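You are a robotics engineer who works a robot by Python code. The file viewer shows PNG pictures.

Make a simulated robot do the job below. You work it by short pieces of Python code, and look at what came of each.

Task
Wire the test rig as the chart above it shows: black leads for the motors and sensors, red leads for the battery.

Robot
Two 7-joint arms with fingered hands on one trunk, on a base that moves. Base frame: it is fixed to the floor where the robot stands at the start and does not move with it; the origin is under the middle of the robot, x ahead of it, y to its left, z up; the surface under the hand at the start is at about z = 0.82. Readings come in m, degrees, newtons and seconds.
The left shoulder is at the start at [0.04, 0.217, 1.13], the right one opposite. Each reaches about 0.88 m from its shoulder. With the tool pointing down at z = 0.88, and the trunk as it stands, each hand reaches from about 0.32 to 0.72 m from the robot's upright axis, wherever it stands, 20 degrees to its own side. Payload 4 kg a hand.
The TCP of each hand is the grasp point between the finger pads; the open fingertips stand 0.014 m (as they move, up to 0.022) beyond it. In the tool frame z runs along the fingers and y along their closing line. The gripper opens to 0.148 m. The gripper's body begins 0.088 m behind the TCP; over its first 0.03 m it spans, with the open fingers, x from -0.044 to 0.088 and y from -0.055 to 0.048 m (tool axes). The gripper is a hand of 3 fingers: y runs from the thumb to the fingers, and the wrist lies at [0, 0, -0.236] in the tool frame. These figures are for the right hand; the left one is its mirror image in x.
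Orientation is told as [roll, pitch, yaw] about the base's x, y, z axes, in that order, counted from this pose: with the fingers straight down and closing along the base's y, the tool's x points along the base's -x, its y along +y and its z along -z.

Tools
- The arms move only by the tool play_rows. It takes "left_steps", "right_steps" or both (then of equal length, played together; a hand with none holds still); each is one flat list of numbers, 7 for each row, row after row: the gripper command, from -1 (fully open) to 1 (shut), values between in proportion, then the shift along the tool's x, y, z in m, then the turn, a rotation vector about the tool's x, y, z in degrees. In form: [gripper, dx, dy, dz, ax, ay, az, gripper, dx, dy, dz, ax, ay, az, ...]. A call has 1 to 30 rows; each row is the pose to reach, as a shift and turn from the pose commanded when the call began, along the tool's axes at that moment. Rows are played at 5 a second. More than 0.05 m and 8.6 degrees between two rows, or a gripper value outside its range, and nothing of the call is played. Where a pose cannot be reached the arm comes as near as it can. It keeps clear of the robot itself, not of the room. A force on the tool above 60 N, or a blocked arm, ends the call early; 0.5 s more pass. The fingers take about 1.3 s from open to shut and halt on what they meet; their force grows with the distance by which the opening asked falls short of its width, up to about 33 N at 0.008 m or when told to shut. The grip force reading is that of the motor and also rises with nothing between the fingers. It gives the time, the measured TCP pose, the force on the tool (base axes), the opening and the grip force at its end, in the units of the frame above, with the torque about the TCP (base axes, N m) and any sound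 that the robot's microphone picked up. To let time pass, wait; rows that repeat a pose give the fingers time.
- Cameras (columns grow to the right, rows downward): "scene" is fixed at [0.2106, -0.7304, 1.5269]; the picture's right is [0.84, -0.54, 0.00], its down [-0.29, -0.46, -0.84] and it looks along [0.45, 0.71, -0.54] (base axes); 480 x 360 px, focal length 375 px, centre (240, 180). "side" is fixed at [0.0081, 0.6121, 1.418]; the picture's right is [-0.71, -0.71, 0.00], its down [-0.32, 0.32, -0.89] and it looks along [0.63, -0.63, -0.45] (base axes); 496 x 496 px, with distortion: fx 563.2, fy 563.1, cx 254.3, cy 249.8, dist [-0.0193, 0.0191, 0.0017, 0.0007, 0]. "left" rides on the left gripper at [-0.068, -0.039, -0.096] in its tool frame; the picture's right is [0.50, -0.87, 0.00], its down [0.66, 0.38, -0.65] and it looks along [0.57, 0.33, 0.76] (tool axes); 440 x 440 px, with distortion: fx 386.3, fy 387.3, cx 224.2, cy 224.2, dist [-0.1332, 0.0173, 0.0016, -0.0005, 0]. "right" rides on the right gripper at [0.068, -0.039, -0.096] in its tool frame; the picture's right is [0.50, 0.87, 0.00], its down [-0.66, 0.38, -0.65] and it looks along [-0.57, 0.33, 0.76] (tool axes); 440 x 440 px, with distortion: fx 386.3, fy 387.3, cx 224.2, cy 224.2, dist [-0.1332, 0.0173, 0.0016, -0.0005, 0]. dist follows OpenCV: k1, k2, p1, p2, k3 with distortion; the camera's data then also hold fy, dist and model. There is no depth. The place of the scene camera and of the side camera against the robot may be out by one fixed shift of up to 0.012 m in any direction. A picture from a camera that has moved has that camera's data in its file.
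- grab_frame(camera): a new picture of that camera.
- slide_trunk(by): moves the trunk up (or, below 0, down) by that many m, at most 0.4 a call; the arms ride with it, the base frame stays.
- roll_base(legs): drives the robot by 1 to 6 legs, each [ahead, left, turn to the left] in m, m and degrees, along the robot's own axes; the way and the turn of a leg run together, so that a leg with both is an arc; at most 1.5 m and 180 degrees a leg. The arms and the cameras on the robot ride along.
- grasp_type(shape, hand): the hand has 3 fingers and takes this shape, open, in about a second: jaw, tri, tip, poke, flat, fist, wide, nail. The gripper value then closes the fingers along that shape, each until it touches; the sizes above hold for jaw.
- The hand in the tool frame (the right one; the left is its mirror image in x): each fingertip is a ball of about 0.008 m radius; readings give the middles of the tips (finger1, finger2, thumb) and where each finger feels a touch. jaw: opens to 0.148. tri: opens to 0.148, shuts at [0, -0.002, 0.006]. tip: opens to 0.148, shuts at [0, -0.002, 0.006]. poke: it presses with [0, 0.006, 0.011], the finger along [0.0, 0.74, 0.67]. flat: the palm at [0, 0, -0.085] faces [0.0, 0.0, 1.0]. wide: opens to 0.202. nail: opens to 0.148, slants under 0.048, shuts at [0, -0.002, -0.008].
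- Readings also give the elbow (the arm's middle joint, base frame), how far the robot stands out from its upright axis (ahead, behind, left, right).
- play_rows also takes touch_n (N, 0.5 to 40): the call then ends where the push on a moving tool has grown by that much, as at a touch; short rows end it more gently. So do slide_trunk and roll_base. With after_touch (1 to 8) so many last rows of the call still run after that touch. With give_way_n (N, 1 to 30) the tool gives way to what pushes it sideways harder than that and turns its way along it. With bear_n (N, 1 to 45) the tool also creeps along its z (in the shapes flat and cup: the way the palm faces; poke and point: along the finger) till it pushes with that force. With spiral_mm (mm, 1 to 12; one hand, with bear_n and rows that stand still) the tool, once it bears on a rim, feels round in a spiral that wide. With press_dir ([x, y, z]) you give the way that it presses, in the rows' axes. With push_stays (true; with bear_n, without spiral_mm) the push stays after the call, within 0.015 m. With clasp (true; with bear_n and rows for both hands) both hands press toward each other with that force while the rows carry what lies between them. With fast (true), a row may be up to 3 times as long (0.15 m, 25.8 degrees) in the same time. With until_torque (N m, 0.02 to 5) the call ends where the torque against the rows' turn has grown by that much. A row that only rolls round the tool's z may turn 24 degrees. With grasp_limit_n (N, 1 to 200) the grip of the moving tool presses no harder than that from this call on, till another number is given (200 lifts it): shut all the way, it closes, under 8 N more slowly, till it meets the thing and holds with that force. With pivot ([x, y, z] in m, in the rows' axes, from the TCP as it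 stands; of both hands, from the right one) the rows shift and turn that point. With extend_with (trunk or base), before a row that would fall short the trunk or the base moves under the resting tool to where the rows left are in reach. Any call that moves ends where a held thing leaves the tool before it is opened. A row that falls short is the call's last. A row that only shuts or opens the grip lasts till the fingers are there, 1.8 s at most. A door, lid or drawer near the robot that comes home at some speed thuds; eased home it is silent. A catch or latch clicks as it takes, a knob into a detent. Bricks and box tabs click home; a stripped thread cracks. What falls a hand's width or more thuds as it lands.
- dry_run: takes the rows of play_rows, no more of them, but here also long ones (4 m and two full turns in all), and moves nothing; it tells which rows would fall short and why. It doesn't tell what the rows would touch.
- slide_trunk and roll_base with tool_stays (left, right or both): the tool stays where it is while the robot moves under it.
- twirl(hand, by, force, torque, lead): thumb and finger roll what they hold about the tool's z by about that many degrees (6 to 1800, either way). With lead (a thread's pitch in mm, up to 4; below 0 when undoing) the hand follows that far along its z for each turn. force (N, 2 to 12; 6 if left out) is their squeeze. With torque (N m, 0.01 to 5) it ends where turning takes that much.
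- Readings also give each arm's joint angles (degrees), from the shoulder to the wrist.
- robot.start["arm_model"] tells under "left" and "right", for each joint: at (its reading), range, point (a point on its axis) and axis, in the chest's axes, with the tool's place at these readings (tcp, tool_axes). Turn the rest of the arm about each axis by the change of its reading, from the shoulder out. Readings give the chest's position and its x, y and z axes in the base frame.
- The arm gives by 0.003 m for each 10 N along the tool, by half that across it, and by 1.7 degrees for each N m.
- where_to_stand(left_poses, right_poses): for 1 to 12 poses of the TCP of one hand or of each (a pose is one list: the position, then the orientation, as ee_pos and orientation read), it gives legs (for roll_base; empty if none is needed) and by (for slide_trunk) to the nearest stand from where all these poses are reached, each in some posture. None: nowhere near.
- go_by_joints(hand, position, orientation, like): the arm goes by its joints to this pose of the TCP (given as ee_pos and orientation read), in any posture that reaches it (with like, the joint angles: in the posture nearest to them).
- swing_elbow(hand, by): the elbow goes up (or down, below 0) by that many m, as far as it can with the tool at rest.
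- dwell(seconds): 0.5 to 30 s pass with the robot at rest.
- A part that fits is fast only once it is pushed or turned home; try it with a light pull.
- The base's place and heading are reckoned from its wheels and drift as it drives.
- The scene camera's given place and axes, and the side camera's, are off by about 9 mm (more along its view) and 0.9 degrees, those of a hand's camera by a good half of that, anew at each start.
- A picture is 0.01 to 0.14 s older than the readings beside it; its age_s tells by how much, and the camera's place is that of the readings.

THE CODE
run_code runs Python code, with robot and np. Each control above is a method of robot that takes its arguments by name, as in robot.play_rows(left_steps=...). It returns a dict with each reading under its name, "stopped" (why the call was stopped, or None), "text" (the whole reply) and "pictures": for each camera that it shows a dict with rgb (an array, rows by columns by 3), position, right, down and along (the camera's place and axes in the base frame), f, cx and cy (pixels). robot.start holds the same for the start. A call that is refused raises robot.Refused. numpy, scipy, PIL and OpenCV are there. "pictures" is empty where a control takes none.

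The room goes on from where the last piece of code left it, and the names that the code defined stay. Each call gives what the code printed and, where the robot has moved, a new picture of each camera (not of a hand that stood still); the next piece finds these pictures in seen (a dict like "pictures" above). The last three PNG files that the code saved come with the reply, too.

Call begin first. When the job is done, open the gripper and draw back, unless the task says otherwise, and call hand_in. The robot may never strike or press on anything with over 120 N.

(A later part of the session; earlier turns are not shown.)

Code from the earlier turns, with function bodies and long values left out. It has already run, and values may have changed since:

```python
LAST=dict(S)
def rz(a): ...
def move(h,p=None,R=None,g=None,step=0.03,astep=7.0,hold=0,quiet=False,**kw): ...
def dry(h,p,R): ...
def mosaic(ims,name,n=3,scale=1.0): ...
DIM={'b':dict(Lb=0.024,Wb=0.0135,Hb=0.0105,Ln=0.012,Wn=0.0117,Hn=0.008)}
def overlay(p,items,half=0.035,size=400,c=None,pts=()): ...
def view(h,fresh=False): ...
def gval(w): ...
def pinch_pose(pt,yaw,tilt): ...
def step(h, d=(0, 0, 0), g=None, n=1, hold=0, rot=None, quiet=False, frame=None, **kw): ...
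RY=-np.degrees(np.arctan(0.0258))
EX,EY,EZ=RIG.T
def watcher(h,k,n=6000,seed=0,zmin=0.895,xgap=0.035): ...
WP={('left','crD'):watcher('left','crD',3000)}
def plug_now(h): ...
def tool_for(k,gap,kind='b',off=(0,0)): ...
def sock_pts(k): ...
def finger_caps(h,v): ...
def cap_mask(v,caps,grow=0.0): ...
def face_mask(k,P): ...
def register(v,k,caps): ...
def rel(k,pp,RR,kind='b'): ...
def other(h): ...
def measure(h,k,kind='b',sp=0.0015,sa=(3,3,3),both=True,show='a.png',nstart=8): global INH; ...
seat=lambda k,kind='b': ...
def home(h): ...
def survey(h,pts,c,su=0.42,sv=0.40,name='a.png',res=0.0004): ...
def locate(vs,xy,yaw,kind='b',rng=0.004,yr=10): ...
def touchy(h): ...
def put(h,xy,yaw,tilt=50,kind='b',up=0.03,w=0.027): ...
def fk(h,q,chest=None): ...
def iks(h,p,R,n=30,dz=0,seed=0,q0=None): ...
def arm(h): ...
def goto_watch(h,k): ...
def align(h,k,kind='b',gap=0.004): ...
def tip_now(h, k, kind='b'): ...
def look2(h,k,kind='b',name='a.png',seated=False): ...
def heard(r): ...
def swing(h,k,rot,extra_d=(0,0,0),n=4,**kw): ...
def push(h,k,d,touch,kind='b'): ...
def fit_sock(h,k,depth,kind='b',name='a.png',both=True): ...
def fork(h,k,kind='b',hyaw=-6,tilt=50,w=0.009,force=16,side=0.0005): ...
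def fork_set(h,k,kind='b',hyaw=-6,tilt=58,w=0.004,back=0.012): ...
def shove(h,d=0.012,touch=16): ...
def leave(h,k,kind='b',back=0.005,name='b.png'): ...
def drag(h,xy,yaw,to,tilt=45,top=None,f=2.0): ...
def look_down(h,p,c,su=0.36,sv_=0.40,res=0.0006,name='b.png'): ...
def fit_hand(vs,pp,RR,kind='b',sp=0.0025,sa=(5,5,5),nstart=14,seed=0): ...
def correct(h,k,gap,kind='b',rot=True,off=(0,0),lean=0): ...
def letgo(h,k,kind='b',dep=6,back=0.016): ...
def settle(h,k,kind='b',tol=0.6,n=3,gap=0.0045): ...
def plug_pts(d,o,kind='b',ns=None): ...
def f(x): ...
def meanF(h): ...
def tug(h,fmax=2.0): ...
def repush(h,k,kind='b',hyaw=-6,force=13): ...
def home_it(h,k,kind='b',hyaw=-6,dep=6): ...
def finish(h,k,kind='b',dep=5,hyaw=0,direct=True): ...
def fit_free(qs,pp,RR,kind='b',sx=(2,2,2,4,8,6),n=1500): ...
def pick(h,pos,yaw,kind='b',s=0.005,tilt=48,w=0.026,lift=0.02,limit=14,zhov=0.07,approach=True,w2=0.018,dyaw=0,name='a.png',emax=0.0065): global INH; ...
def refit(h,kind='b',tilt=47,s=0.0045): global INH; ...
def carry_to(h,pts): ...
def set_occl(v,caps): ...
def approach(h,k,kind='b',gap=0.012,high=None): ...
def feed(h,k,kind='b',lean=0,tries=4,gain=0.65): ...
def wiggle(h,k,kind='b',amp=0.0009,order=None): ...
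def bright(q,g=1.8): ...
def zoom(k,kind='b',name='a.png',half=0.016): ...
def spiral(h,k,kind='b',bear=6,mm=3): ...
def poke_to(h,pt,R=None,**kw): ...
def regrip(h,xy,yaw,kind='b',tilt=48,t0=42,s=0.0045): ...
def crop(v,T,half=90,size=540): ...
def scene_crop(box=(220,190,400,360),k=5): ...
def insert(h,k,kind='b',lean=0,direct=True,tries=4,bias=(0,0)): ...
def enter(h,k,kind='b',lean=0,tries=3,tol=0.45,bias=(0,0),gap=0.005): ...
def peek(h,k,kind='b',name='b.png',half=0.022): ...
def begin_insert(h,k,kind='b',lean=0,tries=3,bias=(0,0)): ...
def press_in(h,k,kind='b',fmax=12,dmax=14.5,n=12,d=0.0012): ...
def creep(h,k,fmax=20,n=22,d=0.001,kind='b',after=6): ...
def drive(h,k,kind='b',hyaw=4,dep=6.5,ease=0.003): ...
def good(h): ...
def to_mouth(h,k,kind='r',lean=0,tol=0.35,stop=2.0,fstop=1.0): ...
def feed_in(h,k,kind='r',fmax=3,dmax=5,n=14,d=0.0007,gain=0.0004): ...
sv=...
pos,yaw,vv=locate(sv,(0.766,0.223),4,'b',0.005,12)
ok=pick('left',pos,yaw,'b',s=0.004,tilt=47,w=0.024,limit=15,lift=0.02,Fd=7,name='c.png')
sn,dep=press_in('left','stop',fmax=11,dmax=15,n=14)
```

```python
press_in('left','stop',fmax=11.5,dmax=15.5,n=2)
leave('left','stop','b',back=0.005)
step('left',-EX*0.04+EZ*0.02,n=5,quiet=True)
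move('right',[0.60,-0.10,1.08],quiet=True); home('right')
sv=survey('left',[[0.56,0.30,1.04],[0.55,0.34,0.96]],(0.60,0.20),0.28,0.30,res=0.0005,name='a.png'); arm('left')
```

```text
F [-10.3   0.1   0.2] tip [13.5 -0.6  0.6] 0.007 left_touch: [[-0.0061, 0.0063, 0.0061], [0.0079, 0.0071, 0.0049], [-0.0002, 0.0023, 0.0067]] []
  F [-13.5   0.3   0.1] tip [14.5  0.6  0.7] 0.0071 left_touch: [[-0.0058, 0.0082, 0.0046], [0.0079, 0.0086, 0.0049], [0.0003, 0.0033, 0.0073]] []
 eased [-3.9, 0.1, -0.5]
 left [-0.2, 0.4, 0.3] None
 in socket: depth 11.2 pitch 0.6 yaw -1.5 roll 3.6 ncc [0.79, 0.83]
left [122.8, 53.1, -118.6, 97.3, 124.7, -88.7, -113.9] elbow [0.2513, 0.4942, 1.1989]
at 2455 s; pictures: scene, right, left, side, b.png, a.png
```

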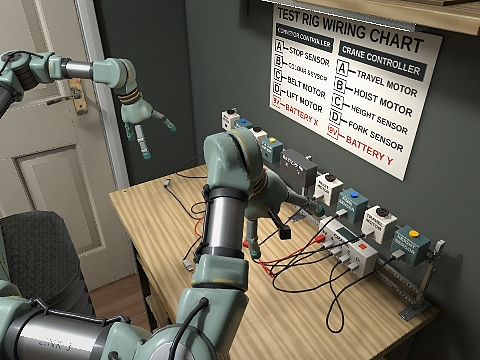

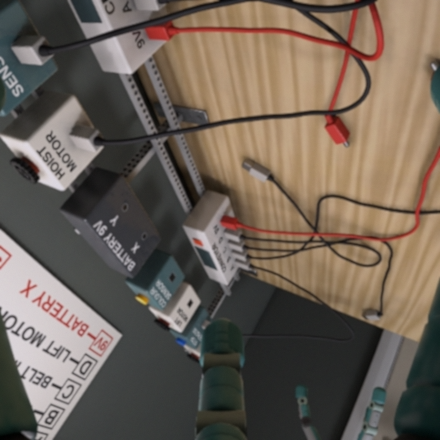

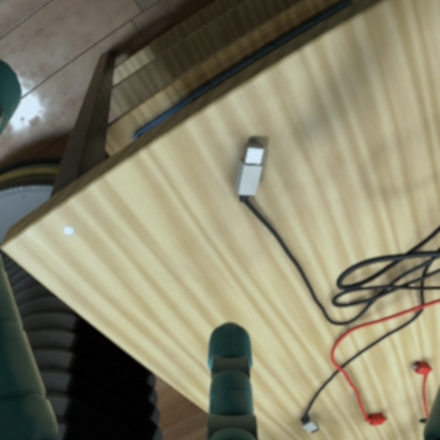

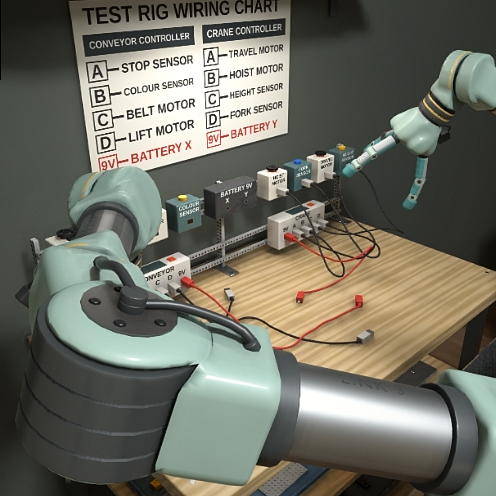

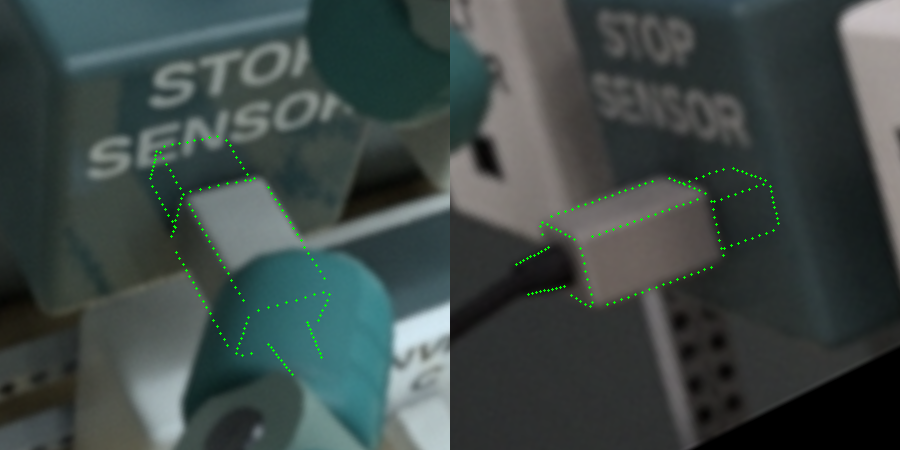

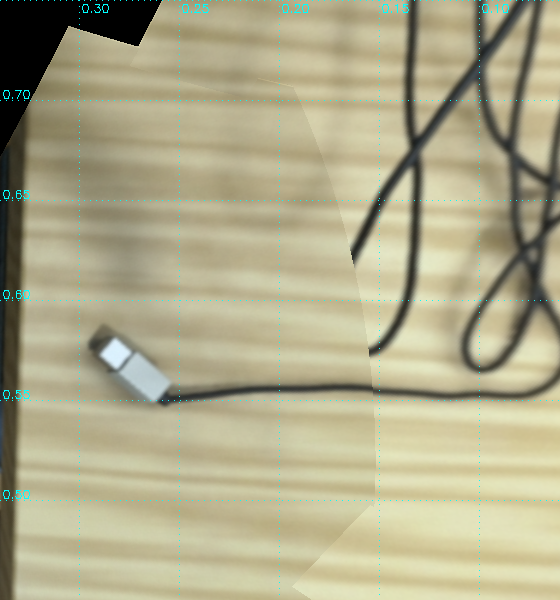

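```python
pos,yaw,vv=locate(sv,(0.566,0.273),50,'b',0.005,12)
step('left',g=gval(0.024),hold=4,quiet=True)
t=dry('left',*pinch_pose([pos[0],pos[1],0.83],yaw-4,47)); print(t[:300])
if 'every row' in t:
    ok=pick('left',pos,yaw,'b',s=0.0045,tilt=47,w=0.024,limit=15,lift=0.02,Fd=7,dyaw=-4,name='c.png')
    print(ok,good('left')); arm('left')
    if ok and good('left'):
        carry_to('left',[([0.59,0.27,0.90],25),([0.66,0.265,0.98],5),([0.70,0.256,0.995],RY)]); refit('left','b',tilt=47,s=0.004); arm('left')
        WP[('right','belt')]=watcher('right','belt',3000,zmin=1.02); t=dry('right',*WP[('right','belt')]); print(t,good('left'),LAST['left_fingertips'])
```

```text
located [0.553  0.2623 0.8267] 49.0 1242 2
every row is in reach
left fingertips at the last pose, as now bent (base frame): [[0.541, 0.274, 0.829], [0.565, 0.251, 0.83], [0.567, 0.277, 0.851]]
 located [0.5544 0.263  0.8267] 49.3 395 1
 located [0.5539 0.2629 0.8267] 49.9 437 1
 pinch in plug frame [ 3.3 -0.2  2.6] left_touch: [[-0.0146, 0.0129, 0.0145], [0.016, 0.0147, 0.0124], -]
 down2 left_touch: [[-0.0122, 0.0134, 0.012], [0.0126, 0.0129, 0.0126], -] F 4.44 dz 0.0006399999999999999
  shut F 3.5 0.0085 [[-0.0119, 0.0052, 0.0055], [0.0119, 0.0047, 0.0045], [0.0, -0.0056, 0.0043]]
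 held w 0.0071 15.3 [[-0.0121, 0.0061, 0.0048], [0.0119, 0.0047, 0.0045], [0.0002, -0.0041, 0.0041]] left_touch: [[-0.007, 0.0057, 0.005], [0.007, 0.0047, 0.0052], [0.0001, -0.0008, 0.0065]]
 in hand 281.2 [-0.5, -0.1, -0.7, -0.0, 0.8, 0.0] tips in plug [4.3 0.1 3.9]
True True
left [107.7, 29.0, -127.4, 114.5, 91.4, -109.0, -9.2] elbow [0.3619, 0.37, 1.1644]
 at [0.59, 0.27, 0.9] F [-0.09 -0.24  0.02] w 0.0076
 at [0.66, 0.265, 0.98] F [-0.17  0.22 -0.64] w 0.0076
 at [0.7, 0.256, 0.995] F [0.11 0.39 0.21] w 0.0076
 in hand 306.2 [0.2, 0.4, -2.5, -2.0, 5.2, 1.1] tips in plug [ 3.6 -0.4  3.7]
left [111.3, 42.7, -108.1, 92.7, 83.3, -65.2, -102.8] elbow [0.3095, 0.4424, 1.1796]
belt cost 1.52 [-0.1075  0.1353  0.0987 68.1488 53.3714 99.8665] cam-T [-0.1275 -0.2576  0.0968] uv [150.4243  47.3203]
every row is in reach
right fingertips at the last pose, as now bent (base frame): [[0.603, 0.11, 1.03], [0.656, 0.178, 1.143], [0.737, 0.087, 1.07]] False [[-0.0117, 0.0047, 0.0049], [0.0123, 0.0048, 0.0057], [0.0, -0.0033, 0.0024]]
at 2488 s; pictures: scene, left, side, c.png
```

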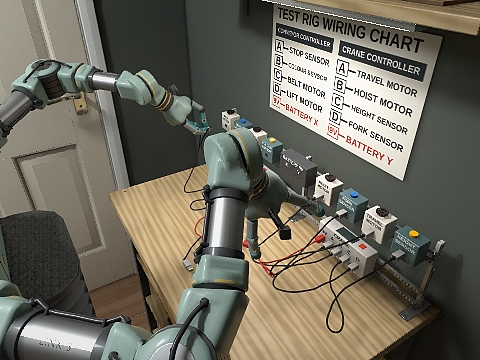

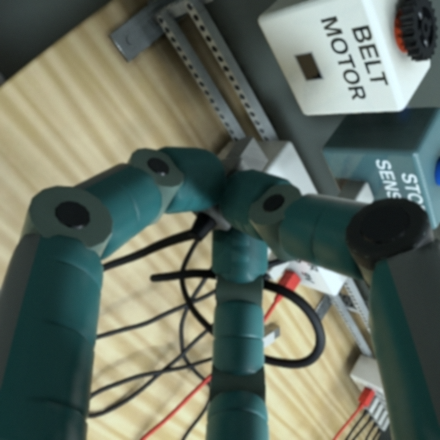

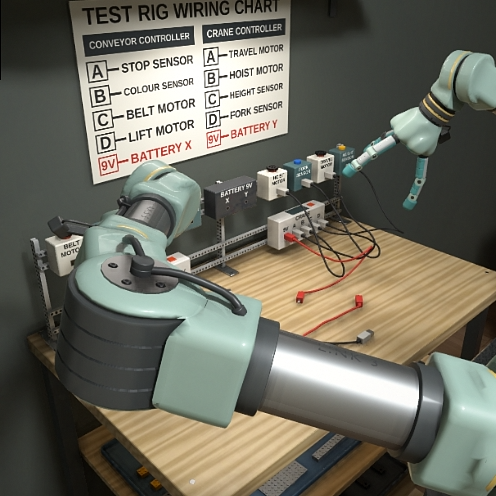

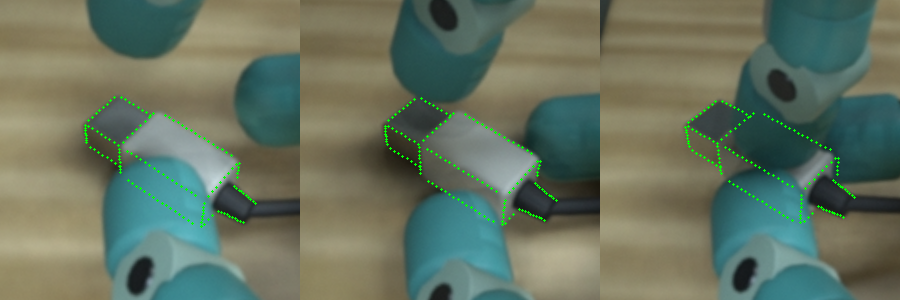

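```python
carry_to('left',[([0.66,0.275,0.93],5),([0.665,0.275,0.86],10)])
put('left',(0.665,0.275),10,tilt=47,up=0.018,w=0.025)
pos,y2,vv=locate([view('left')],(0.676,0.277),10,'b',rng=0.008,yr=20)
mosaic([overlay(vv[0],[(pos,rz(y2),DIM['b'],'b')],0.04,400)],'b.png',1)
```

```text
at [0.66, 0.275, 0.93] F [-0.25  0.26 -0.03] w 0.0076
 at [0.665, 0.275, 0.86] F [-0.2   0.55 -0.06] w 0.0076
 put [-1.3706  0.3571  3.5259] left_touch: [[-0.0072, 0.0059, 0.0052], [0.0069, 0.0042, 0.0046], [-0.0008, 0.0007, 0.0053]]
 located [0.6592 0.2758 0.8267] 9.7 307 1
at 2503 s; pictures: scene, left, side, b.png
```

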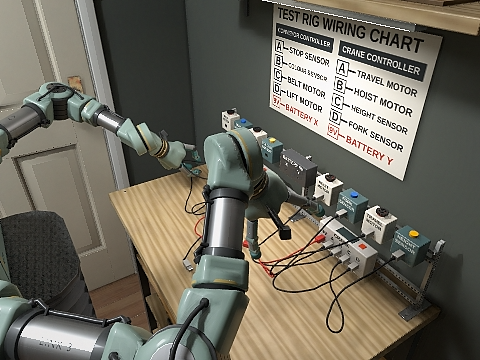

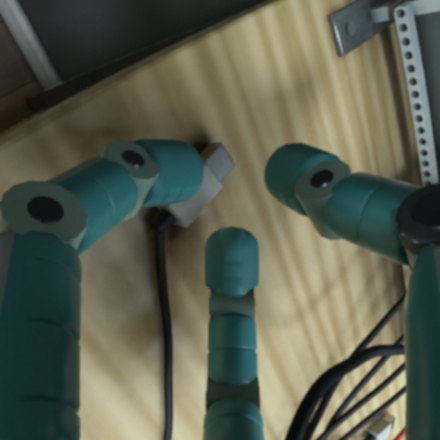

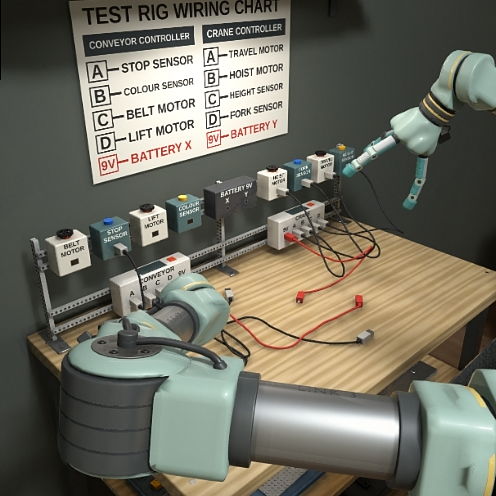

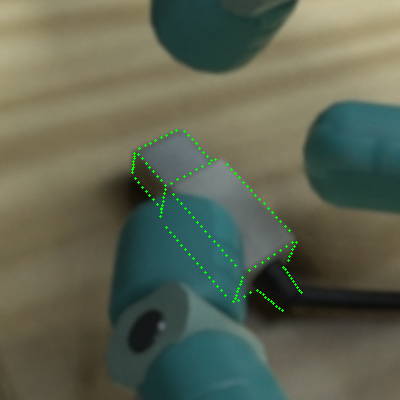

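```python
ok=pick('left',pos,y2,'b',s=0.005,tilt=47,w=0.024,limit=15,approach=False,Fd=7,stages=(0.0135,),name='c.png')
print(ok,good('left'))
if ok and good('left'):
    carry_to('left',[([0.655,0.275,0.92],5),([0.665,0.265,0.99],2),([0.70,0.256,0.995],RY)]); print(good('left'),LAST['left_fingertips'])
```

```text
located [0.659  0.2761 0.8267] 10.2 319 1
 located [0.6594 0.2738 0.8267] 10.5 429 1
 pinch in plug frame [3.3 1.  2.5] left_touch: [[-0.0156, 0.0146, 0.0134], [0.015, 0.0134, 0.0143], -]
 down2 left_touch: [[-0.0112, 0.0122, 0.0119], [0.0108, 0.0118, 0.0129], -] F 3.16 dz 0.0009599999999999999
  stage 0.0135 F 0.09 -> 0.09 0.0145 [[-0.0143, 0.0073, 0.0061], [0.0133, 0.0065, 0.0064], [-0.0003, -0.0146, 0.0062]] left_touch: [[-0.0115, 0.0108, 0.0089], [0.0105, 0.0086, 0.0104], -]
  shut F 3.36 0.0072 [[-0.0119, 0.0052, 0.006], [0.0124, 0.0053, 0.0054], [0.0, -0.0047, 0.0038]]
 held w 0.0072 15.0 [[-0.0119, 0.0052, 0.006], [0.0124, 0.0053, 0.0054], [-0.0001, -0.0038, 0.003]] left_touch: [[-0.0075, 0.005, 0.0049], [0.0074, 0.0051, 0.0054], [-0.0006, -0.0002, 0.0077]]
 in hand 286.0 [1.1, -0.1, -1.7, -0.8, 4.0, -0.5] tips in plug [ 4.  -0.4  3. ]
True True
 at [0.655, 0.275, 0.92] F [-0.06 -0.37 -0.29] w 0.0072
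 at [0.665, 0.265, 0.99] F [ 0.27 -0.37 -0.11] w 0.0072
 at [0.7, 0.256, 0.995] F [-0.24 -0.08 -0.14] w 0.0072
True [[-0.0119, 0.0052, 0.006], [0.0124, 0.0053, 0.0054], [-0.0001, -0.0038, 0.003]]
at 2530 s; pictures: scene, left, side, c.png
```

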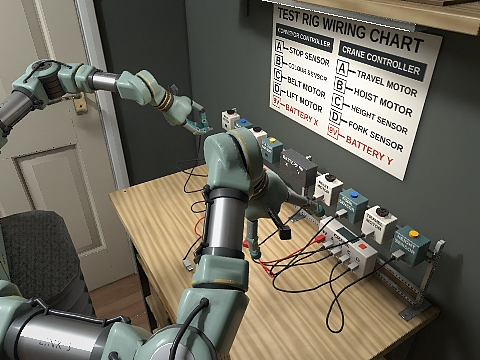

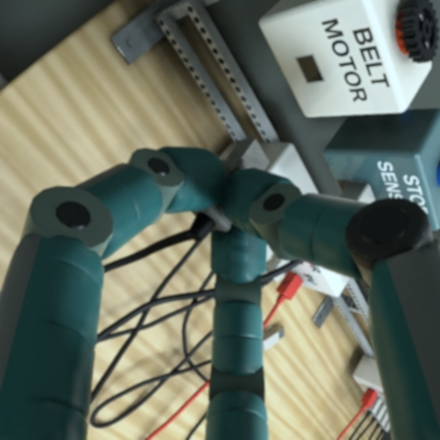

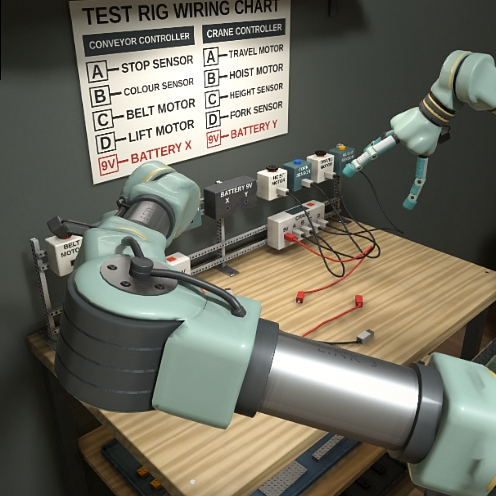

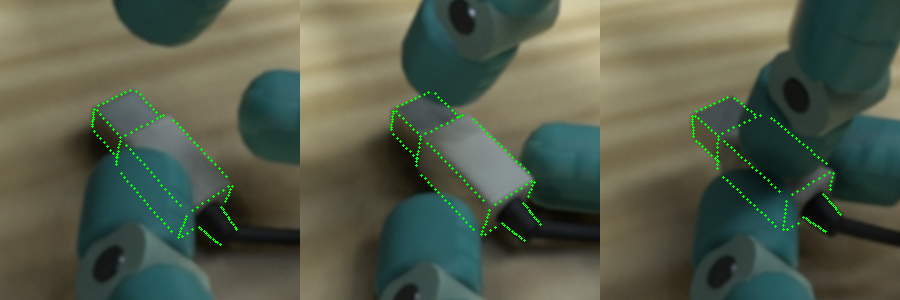

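```python
move('right',[0.60,-0.05,1.10],quiet=True)
dep=begin_insert('left','belt','b',lean=0,tries=1); print(dep,touchy('left')); arm('right')
```

```text
ncc [0.86, 0.75] sh [[-0.5, 0.3, -0.8], [0.4, 0.0, 0.7]] fit [(472.9, [-0.4, 0.4, -0.9, -3.0, -0.5, 1.8]), (472.9, [-0.4, 0.4, -0.9, -3.1, -0.6, 1.8])]
 tip [-14.64   1.59  -0.49] ang [-3.  -0.3  1.7] tips in plug [4.7 0.1 3.4]
 ncc [0.85, 0.68] sh [[-0.3, 0.2, -0.4], [0.6, -0.1, 0.6]] fit [(463.4, [0.1, 0.1, -0.4, 1.6, 0.4, 0.1]), (463.4, [0.2, 0.0, -0.4, 1.5, 0.1, 0.3])]
 tip [-5.11 -0.55 -0.5 ] ang [1.7 0.4 0.2] tips in plug [ 3.8 -0.   4. ]
 ncc [0.83, 0.61] sh [[0.4, 1.3, -0.6], [0.6, -0.1, 0.5]] fit [(459.4, [0.0, 0.2, 0.3, -0.4, -0.9, 0.5]), (459.4, [0.0, 0.2, 0.3, -0.4, -0.9, 0.5])]
 tip [-3.41  0.28 -0.48] ang [ 1.1 -0.6  0.8] tips in plug [ 3.9 -0.   4.1]
 ncc [0.8, 0.67] sh [[0.6, 0.6, 0.1], [0.6, -0.2, 0.5]] fit [(462.5, [0.1, -0.1, -0.3, 0.4, 0.3, -0.1]), (462.5, [0.1, -0.1, -0.3, 0.4, 0.3, -0.1])]
 tip [-5.1   0.59 -0.11] ang [ 1.6 -0.3  0.6] tips in plug [3.8 0.1 4.3]
 ncc [0.83, 0.68] sh [[-0.6, 0.0, -0.6], [0.6, -0.1, 0.6]] fit [(461.4, [0.1, -0.3, -0.3, 0.3, -0.3, -0.3]), (461.4, [0.1, -0.3, -0.3, 0.2, -0.3, -0.3])]
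 tip [-5.41 -0.02  0.2 ] ang [ 1.9 -0.5  0.4] tips in plug [3.7 0.2 4.7]
 entry 0 [ 2.9 -0.6  0.2] stopped 0.0055 [-0.4, 0.9, -0.4] []
2.925334868287101 left_touch: [[-0.0069, 0.0061, 0.0047], [0.0068, 0.006, 0.0056], [0.0002, 0.0019, 0.0059]]
right [88.1, 3.4, -49.1, 59.3, 106.2, -85.3, -73.5] elbow [0.4043, -0.2164, 1.0905]
at 2546 s; pictures: scene, right, left, side, a.png, b.png
```

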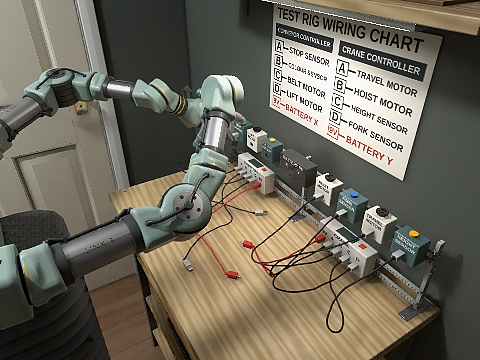

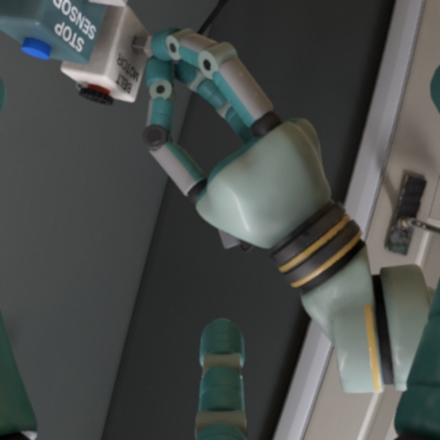

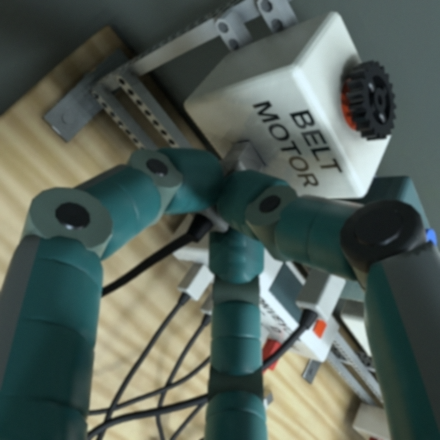

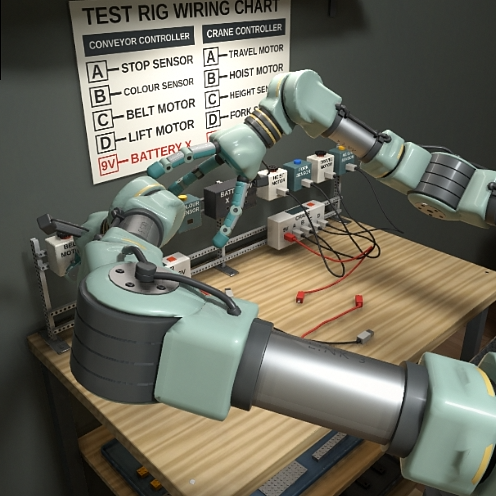

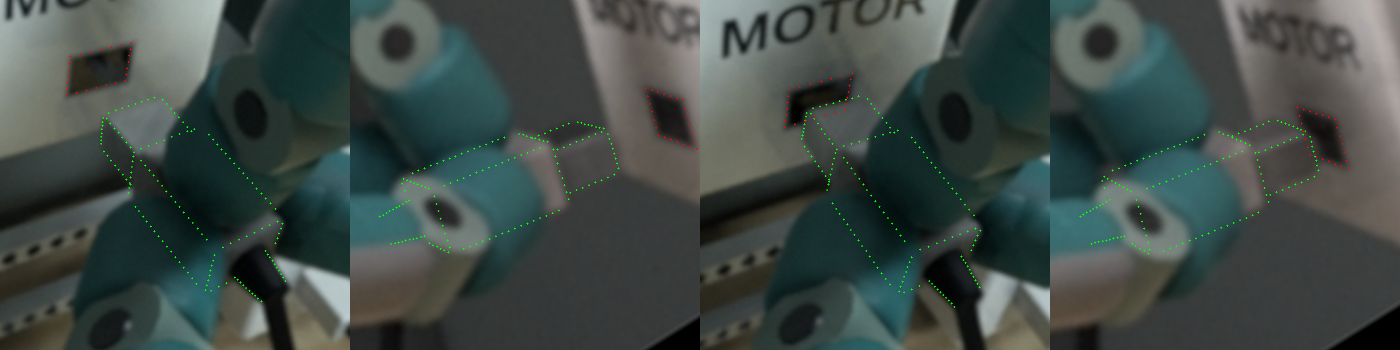

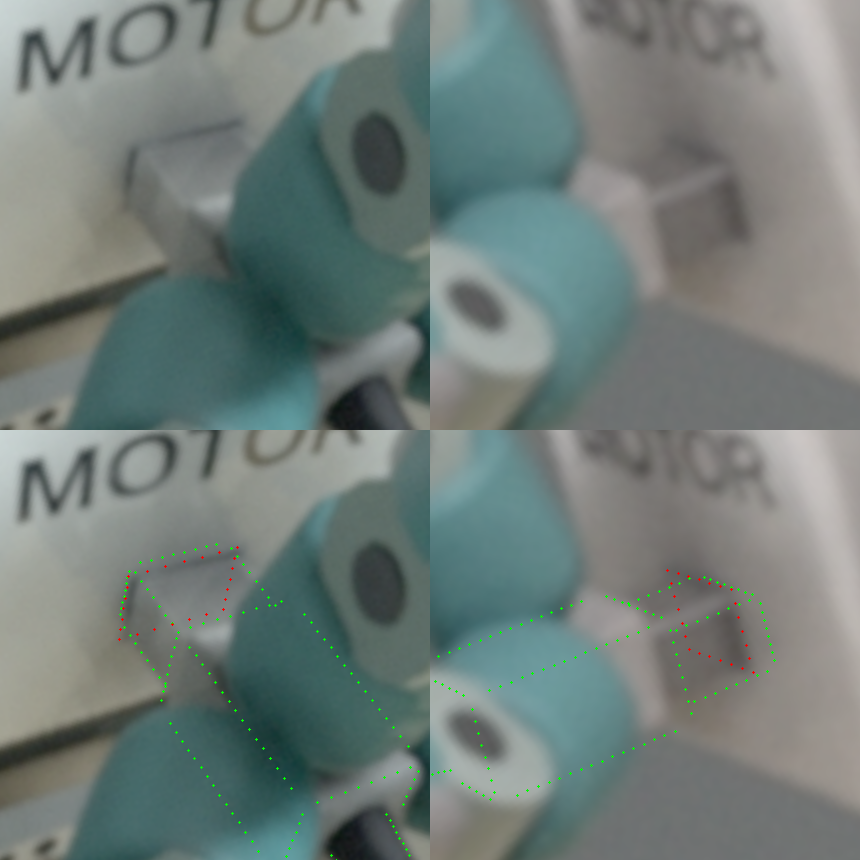

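```python
sn,dep=press_in('left','belt',fmax=11,dmax=15,n=14); peek('left','belt'); print(sn,dep)
```

```text
F [-2.2 -0.4 -0.3] tip [ 3.2 -0.4  0.7] 0.0055 left_touch: [[-0.0071, 0.0064, 0.006], [0.0067, 0.004, 0.0053], [0.0, 0.0019, 0.0066]] []
  F [-4.1  0.1  0.1] tip [ 3.8 -0.7  0.8] 0.0055 left_touch: [[-0.0068, 0.0059, 0.0039], [0.007, 0.0058, 0.0054], [0.0005, 0.0022, 0.0062]] []
  F [-4.5 -0.6 -0. ] tip [4.9 0.1 0.9] 0.0057 left_touch: [[-0.0063, 0.006, 0.0051], [0.0068, 0.0059, 0.0057], [-0.0004, 0.0017, 0.0057]] []
  F [-4.3 -0.6 -0.1] tip [ 6.3 -0.7  1.3] 0.0058 left_touch: [[-0.007, 0.0067, 0.0057], [0.0069, 0.0056, 0.006], [0.0002, 0.003, 0.0067]] []
  F [-5.4  0.1  0.2] tip [ 7.9 -0.6  1.1] 0.0058 left_touch: [[-0.0071, 0.0059, 0.0051], [0.0068, 0.0062, 0.0047], [-0.0001, 0.0028, 0.0059]] []
  F [-7.1 -0.1 -0.3] tip [ 8.8 -1.2  0.6] 0.0067 left_touch: [[-0.0068, 0.0059, 0.0057], [0.0072, 0.0061, 0.0049], [-0.0002, 0.0032, 0.0066]] []
  F [-8.2  0.5 -0. ] tip [ 8.7 -0.6  0.6] 0.0067 left_touch: [[-0.0066, 0.006, 0.0054], [0.0075, 0.006, 0.0051], [-0.0001, 0.0029, 0.006]] []
  F [-10.1   0.6  -0.2] tip [10.3 -0.9  0.5] 0.0067 left_touch: [[-0.0079, 0.0065, 0.0047], [0.0061, 0.0052, 0.0047], [0.0002, 0.0024, 0.0056]] []
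  F [-11.1   0.2  -0. ] tip [10.7 -1.9  1.6] 0.0065 left_touch: [[-0.0067, 0.0067, 0.0054], [0.007, 0.0061, 0.0051], [0.0, 0.0023, 0.006]] []
False 10.720532327387017
at 2556 s; pictures: scene, left, side, b.png
```

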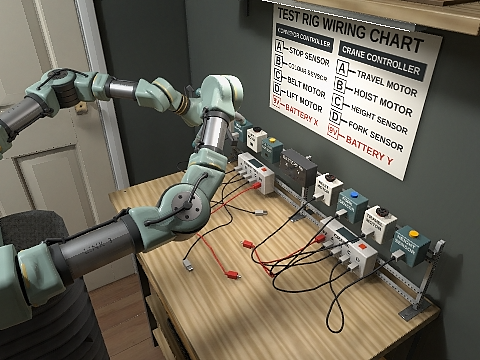

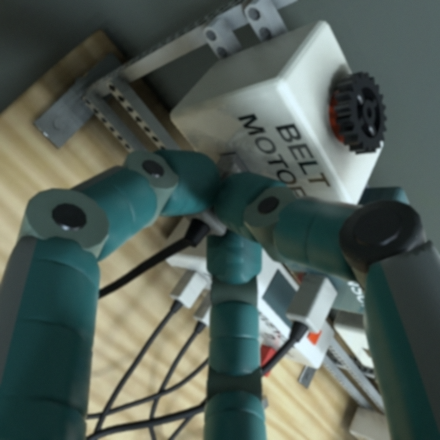

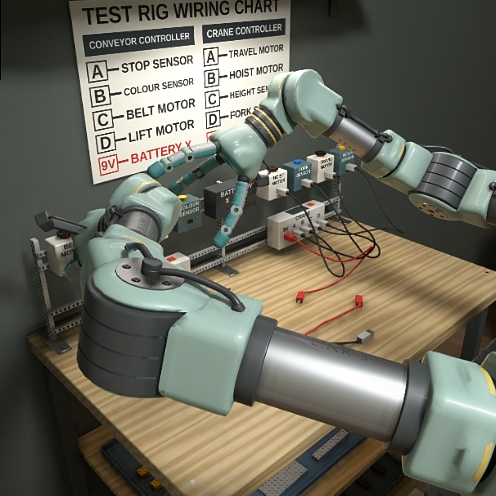

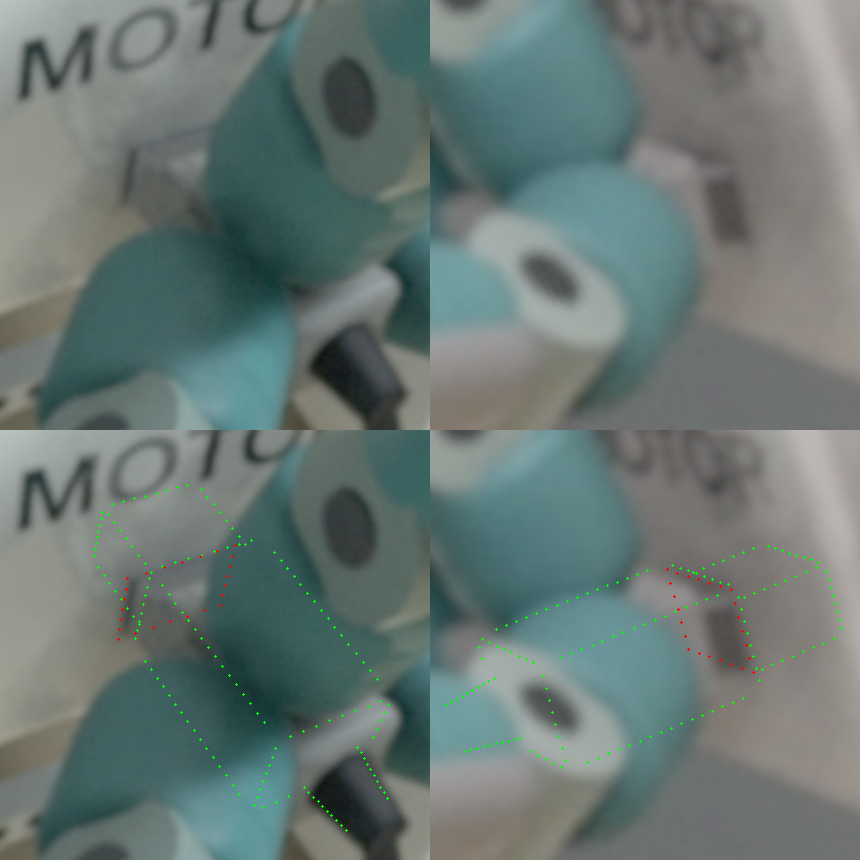

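```python
step('left',EY*0.0008,n=1,hold=2,quiet=True)
sn,dep=press_in('left','belt',fmax=14.5,dmax=16,n=5); print(sn,dep)
if sn:
    if meanF('left')[0]>-11: press_in('left','belt',fmax=11.5,dmax=17,n=2)
    leave('left','belt','b',back=0.005)
else: print(drive('left','belt','b',hyaw=0,dep=7,ease=0.005))
```

```text
F [-12.5  -1.   -0.5] tip [11.5 -1.6  1.4] 0.0066 left_touch: [[-0.0071, 0.0068, 0.005], [0.007, 0.0066, 0.005], [0.0, 0.0025, 0.0066]] []
  F [-10.8  -0.7  -0.2] tip [13.5 -1.1  1.8] 0.0066 left_touch: [[-0.0068, 0.006, 0.0047], [0.007, 0.0063, 0.0047], [-0.0001, 0.0032, 0.0059]] []
  >> heard: snap
  F [-9.3 -0.1  0.1] tip [15.  -1.8  0.9] 0.0059 left_touch: [[-0.0071, 0.0056, 0.0054], [0.0071, 0.0068, 0.0046], [-0.0002, 0.0035, 0.0062]] ['heard: snap']
True 14.955271963142911
  F [-11.1  -0.1   0.1] tip [15.4 -1.6  1. ] 0.0061 left_touch: [[-0.007, 0.0062, 0.0048], [0.0071, 0.0069, 0.005], [0.0007, 0.0028, 0.0058]] []
  F [-11.9  -0.2   0.2] tip [15.5 -1.   1.7] 0.0061 left_touch: [[-0.0065, 0.0058, 0.0046], [0.007, 0.0064, 0.0049], [-0.0005, 0.0036, 0.0065]] []
 eased [-3.8, -0.9, 0.6]
 left [0.6, 0.0, -0.1] None
 in socket: depth 11.0 pitch 0.3 yaw -2.4 roll 5.6 ncc [0.88, 0.72]
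at 2569 s; pictures: scene, left, side, b.png
```

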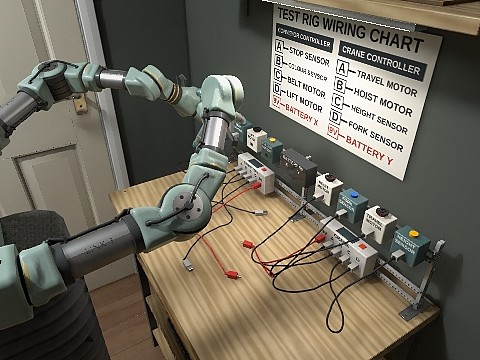

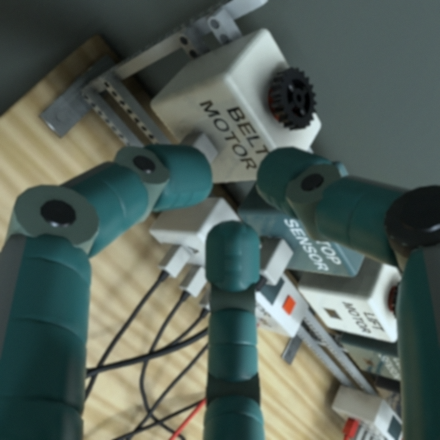

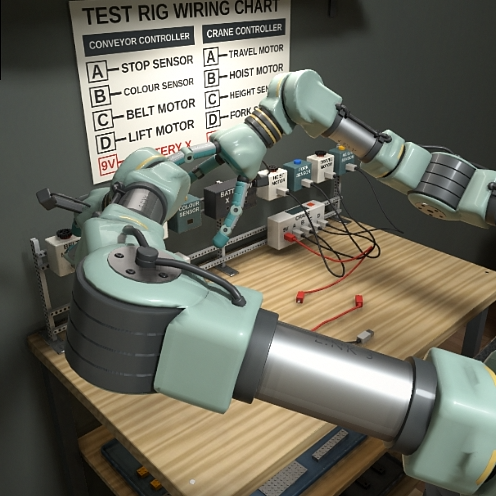

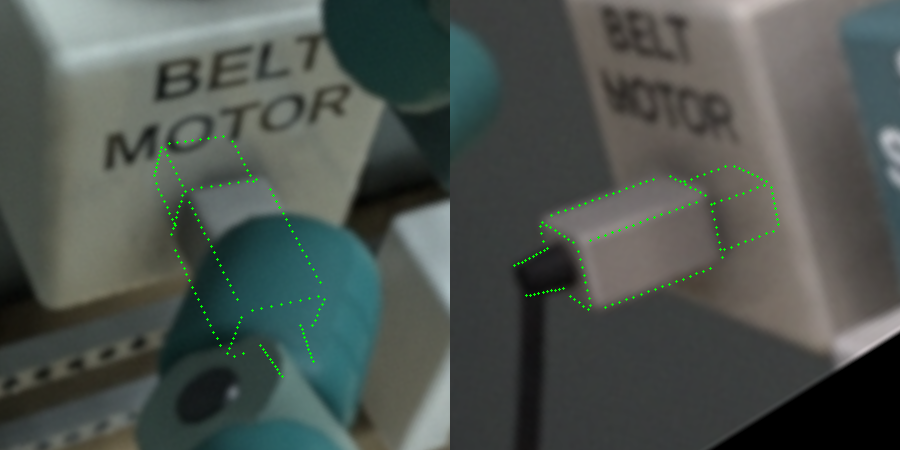

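```python
step('left',-EX*0.04+EZ*0.02,n=5,quiet=True)
move('right',[0.60,-0.05,1.10],quiet=True); home('right')
move('left',[0.60,0.15,1.07],quiet=True)
sv=survey('left',[[0.66,0.07,1.04],[0.52,0.0,1.0],[0.55,0.2,1.04]],(0.61,0.0),0.5,0.40,res=0.0005,name='a.png'); arm('left')
```

```text
left [124.9, 36.7, -108.5, 95.4, 135.3, -98.9, -94.9] elbow [0.2995, 0.4123, 1.256]
at 2584 s; pictures: scene, right, left, side, a.png
```

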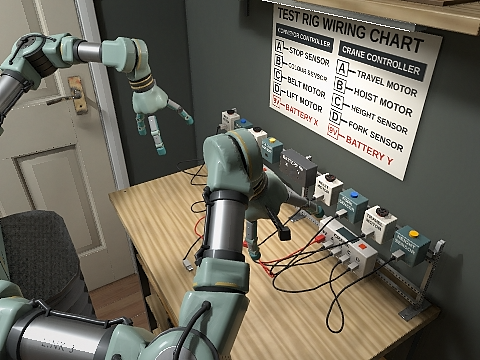

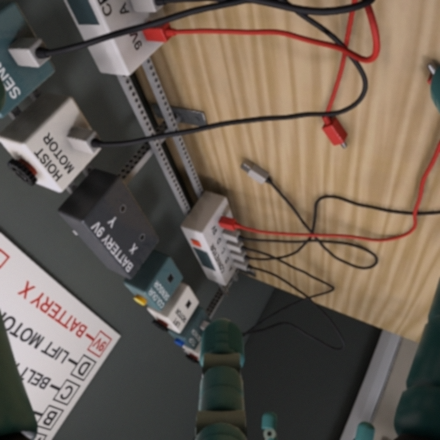

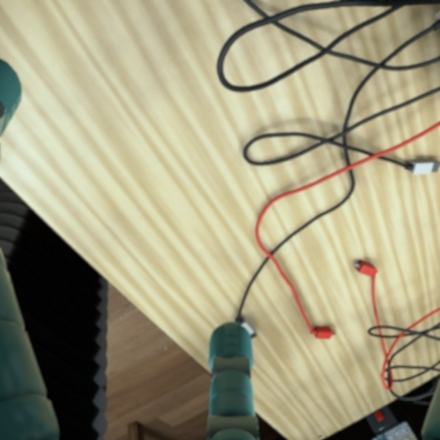

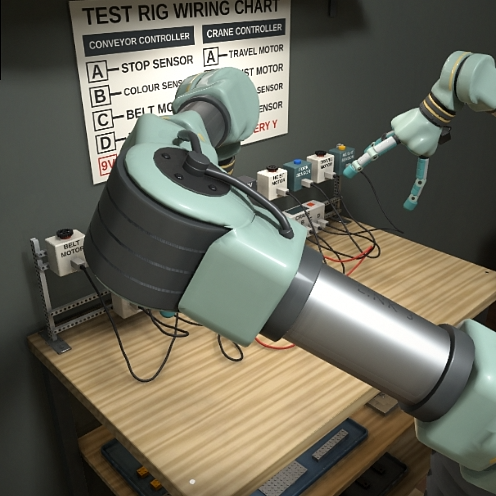

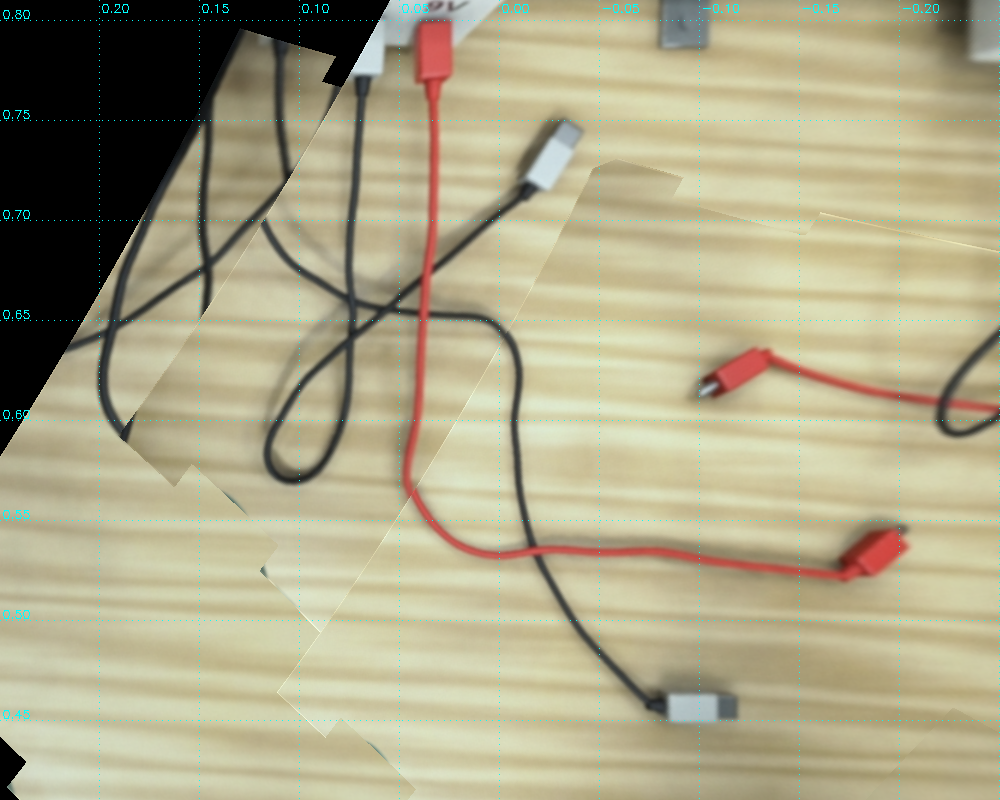

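```python
pos,yaw,vv=locate(sv,(0.731,-0.026),-33,'b',0.005,12)
step('left',g=gval(0.024),hold=4,quiet=True)
move('left',*pinch_pose([0.66,0.0,1.02],yaw+8,47),quiet=True)
ok=pick('left',pos,yaw,'b',s=0.0045,tilt=47,w=0.024,limit=15,lift=0.02,Fd=7,dyaw=8,name='c.png')
print(ok,good('left')); arm('left')
```

```text
located [ 0.7174 -0.0158  0.8267] -36.2 1198 2
 located [ 0.7173 -0.0158  0.8267] -32.9 352 1
 located [ 0.7188 -0.0167  0.8267] -33.1 427 1
 pinch in plug frame [ 5.5 -0.9  1.4] left_touch: [[-0.0135, 0.0132, 0.0154], [0.0173, 0.015, 0.0127], -]
 down2 left_touch: [[-0.0117, 0.0116, 0.013], [0.012, 0.0121, 0.0125], -] F 3.28 dz 0.00093
  shut F 4.3 0.0071 [[-0.0128, 0.0055, 0.0043], [0.0134, 0.0057, 0.005], [0.0009, -0.0055, 0.0049]]
 held w 0.0063 15.3 [[-0.012, 0.0037, 0.005], [0.0122, 0.0048, 0.0054], [0.0001, -0.0042, 0.0038]] left_touch: [[-0.0065, 0.004, 0.0057], [0.0074, 0.0053, 0.0052], [-0.0002, 0.0012, 0.0071]]
 in hand 267.5 [1.2, 0.1, -2.7, -0.1, 6.0, -0.4] tips in plug [ 3.2 -0.   4. ]
True False
left [86.2, 15.1, -95.7, 74.7, 68.0, -53.6, -116.6] elbow [0.3993, 0.2817, 1.0536]
at 2608 s; pictures: scene, left, side, c.png
```

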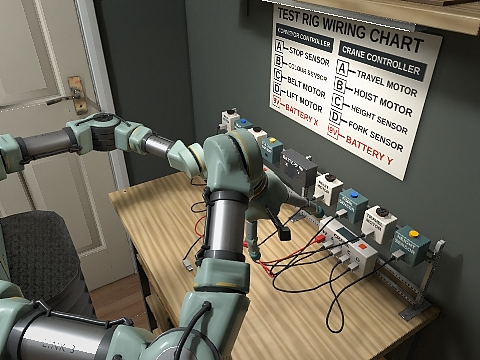

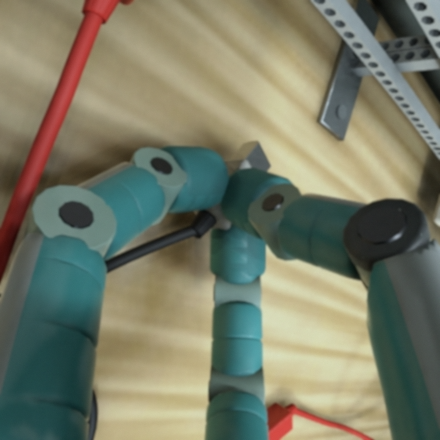

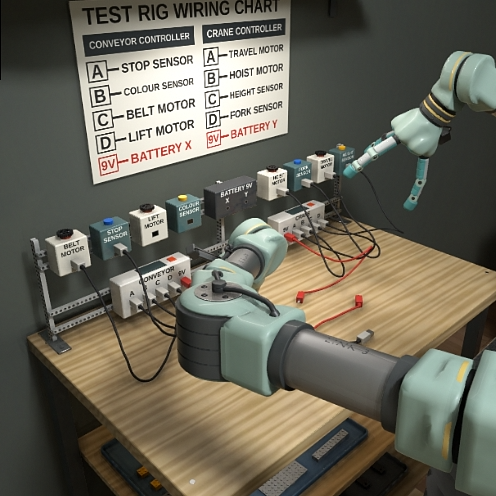

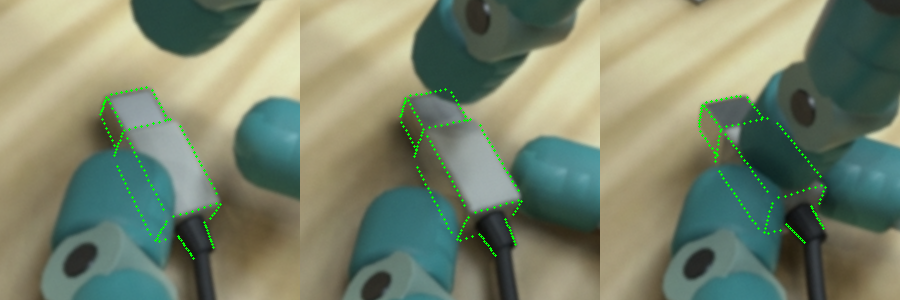

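```python
put('left',(0.705,-0.02),-10,tilt=47,up=0.018,w=0.025)
pos,y2,vv=locate([view('left')],(0.716,-0.022),-12,'b',rng=0.008,yr=22)
mosaic([overlay(vv[0],[(pos,rz(y2),DIM['b'],'b')],0.04,400)],'b.png',1)
ok=pick('left',pos,y2,'b',s=0.005,tilt=47,w=0.024,limit=15,approach=False,Fd=6,stages=(0.0145,0.011),name='c.png')
print(ok,good('left'))
```

```text
put [-1.2248 -0.6673  3.1101] left_touch: [[-0.0071, 0.0044, 0.004], [0.0068, 0.0043, 0.0048], [0.0003, 0.0016, 0.0065]]
 located [ 0.7022 -0.0211  0.8267] -12.1 354 1
 located [ 0.7038 -0.0198  0.8267] -11.6 356 1
 located [ 0.7025 -0.0185  0.8267] -12.6 421 1
 pinch in plug frame [ 4.8 -2.2  1. ] left_touch: [[-0.0183, 0.0156, 0.0109], [0.0155, 0.0142, 0.0127], -]
 down2 left_touch: [[-0.0118, 0.0124, 0.0137], [0.0131, 0.013, 0.0126], -] F 2.47 dz 0.0008824999999999999
  stage 0.0145 F 0.07 -> 0.68 0.0158 [[-0.0129, 0.0045, 0.0039], [0.0121, 0.0032, 0.0041], [-0.0006, -0.0092, 0.001]] left_touch: [[-0.0071, 0.0041, 0.0044], [0.0067, 0.0023, 0.0039], [-0.0006, -0.0043, 0.0076]]
  stage 0.011 F 1.77 -> 2.8 0.0161 [[-0.0129, 0.0045, 0.0039], [0.0121, 0.0032, 0.0041], [0.0002, -0.0067, 0.0012]] left_touch: [[-0.0067, 0.0043, 0.0039], [0.0069, 0.0026, 0.0044], [0.0001, -0.0047, 0.0077]]
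  shut F 4.57 0.0164 [[-0.0129, 0.0045, 0.0039], [0.0121, 0.0032, 0.0041], [0.0002, -0.0067, 0.0012]]
 held w 0.0151 15.2 [[-0.0117, 0.0042, 0.0038], [0.012, 0.0041, 0.0035], [-0.0003, -0.0069, 0.0023]] left_touch: [[-0.007, 0.0041, 0.0039], [0.0069, 0.0042, 0.0045], [-0.0001, -0.0036, 0.0057]]
 in hand 251.5 [2.1, 0.8, 1.9, 0.3, -1.3, 2.0] tips in plug [ 2.3 -0.   3.9]
True True
at 2634 s; pictures: scene, left, side, b.png, c.png
```

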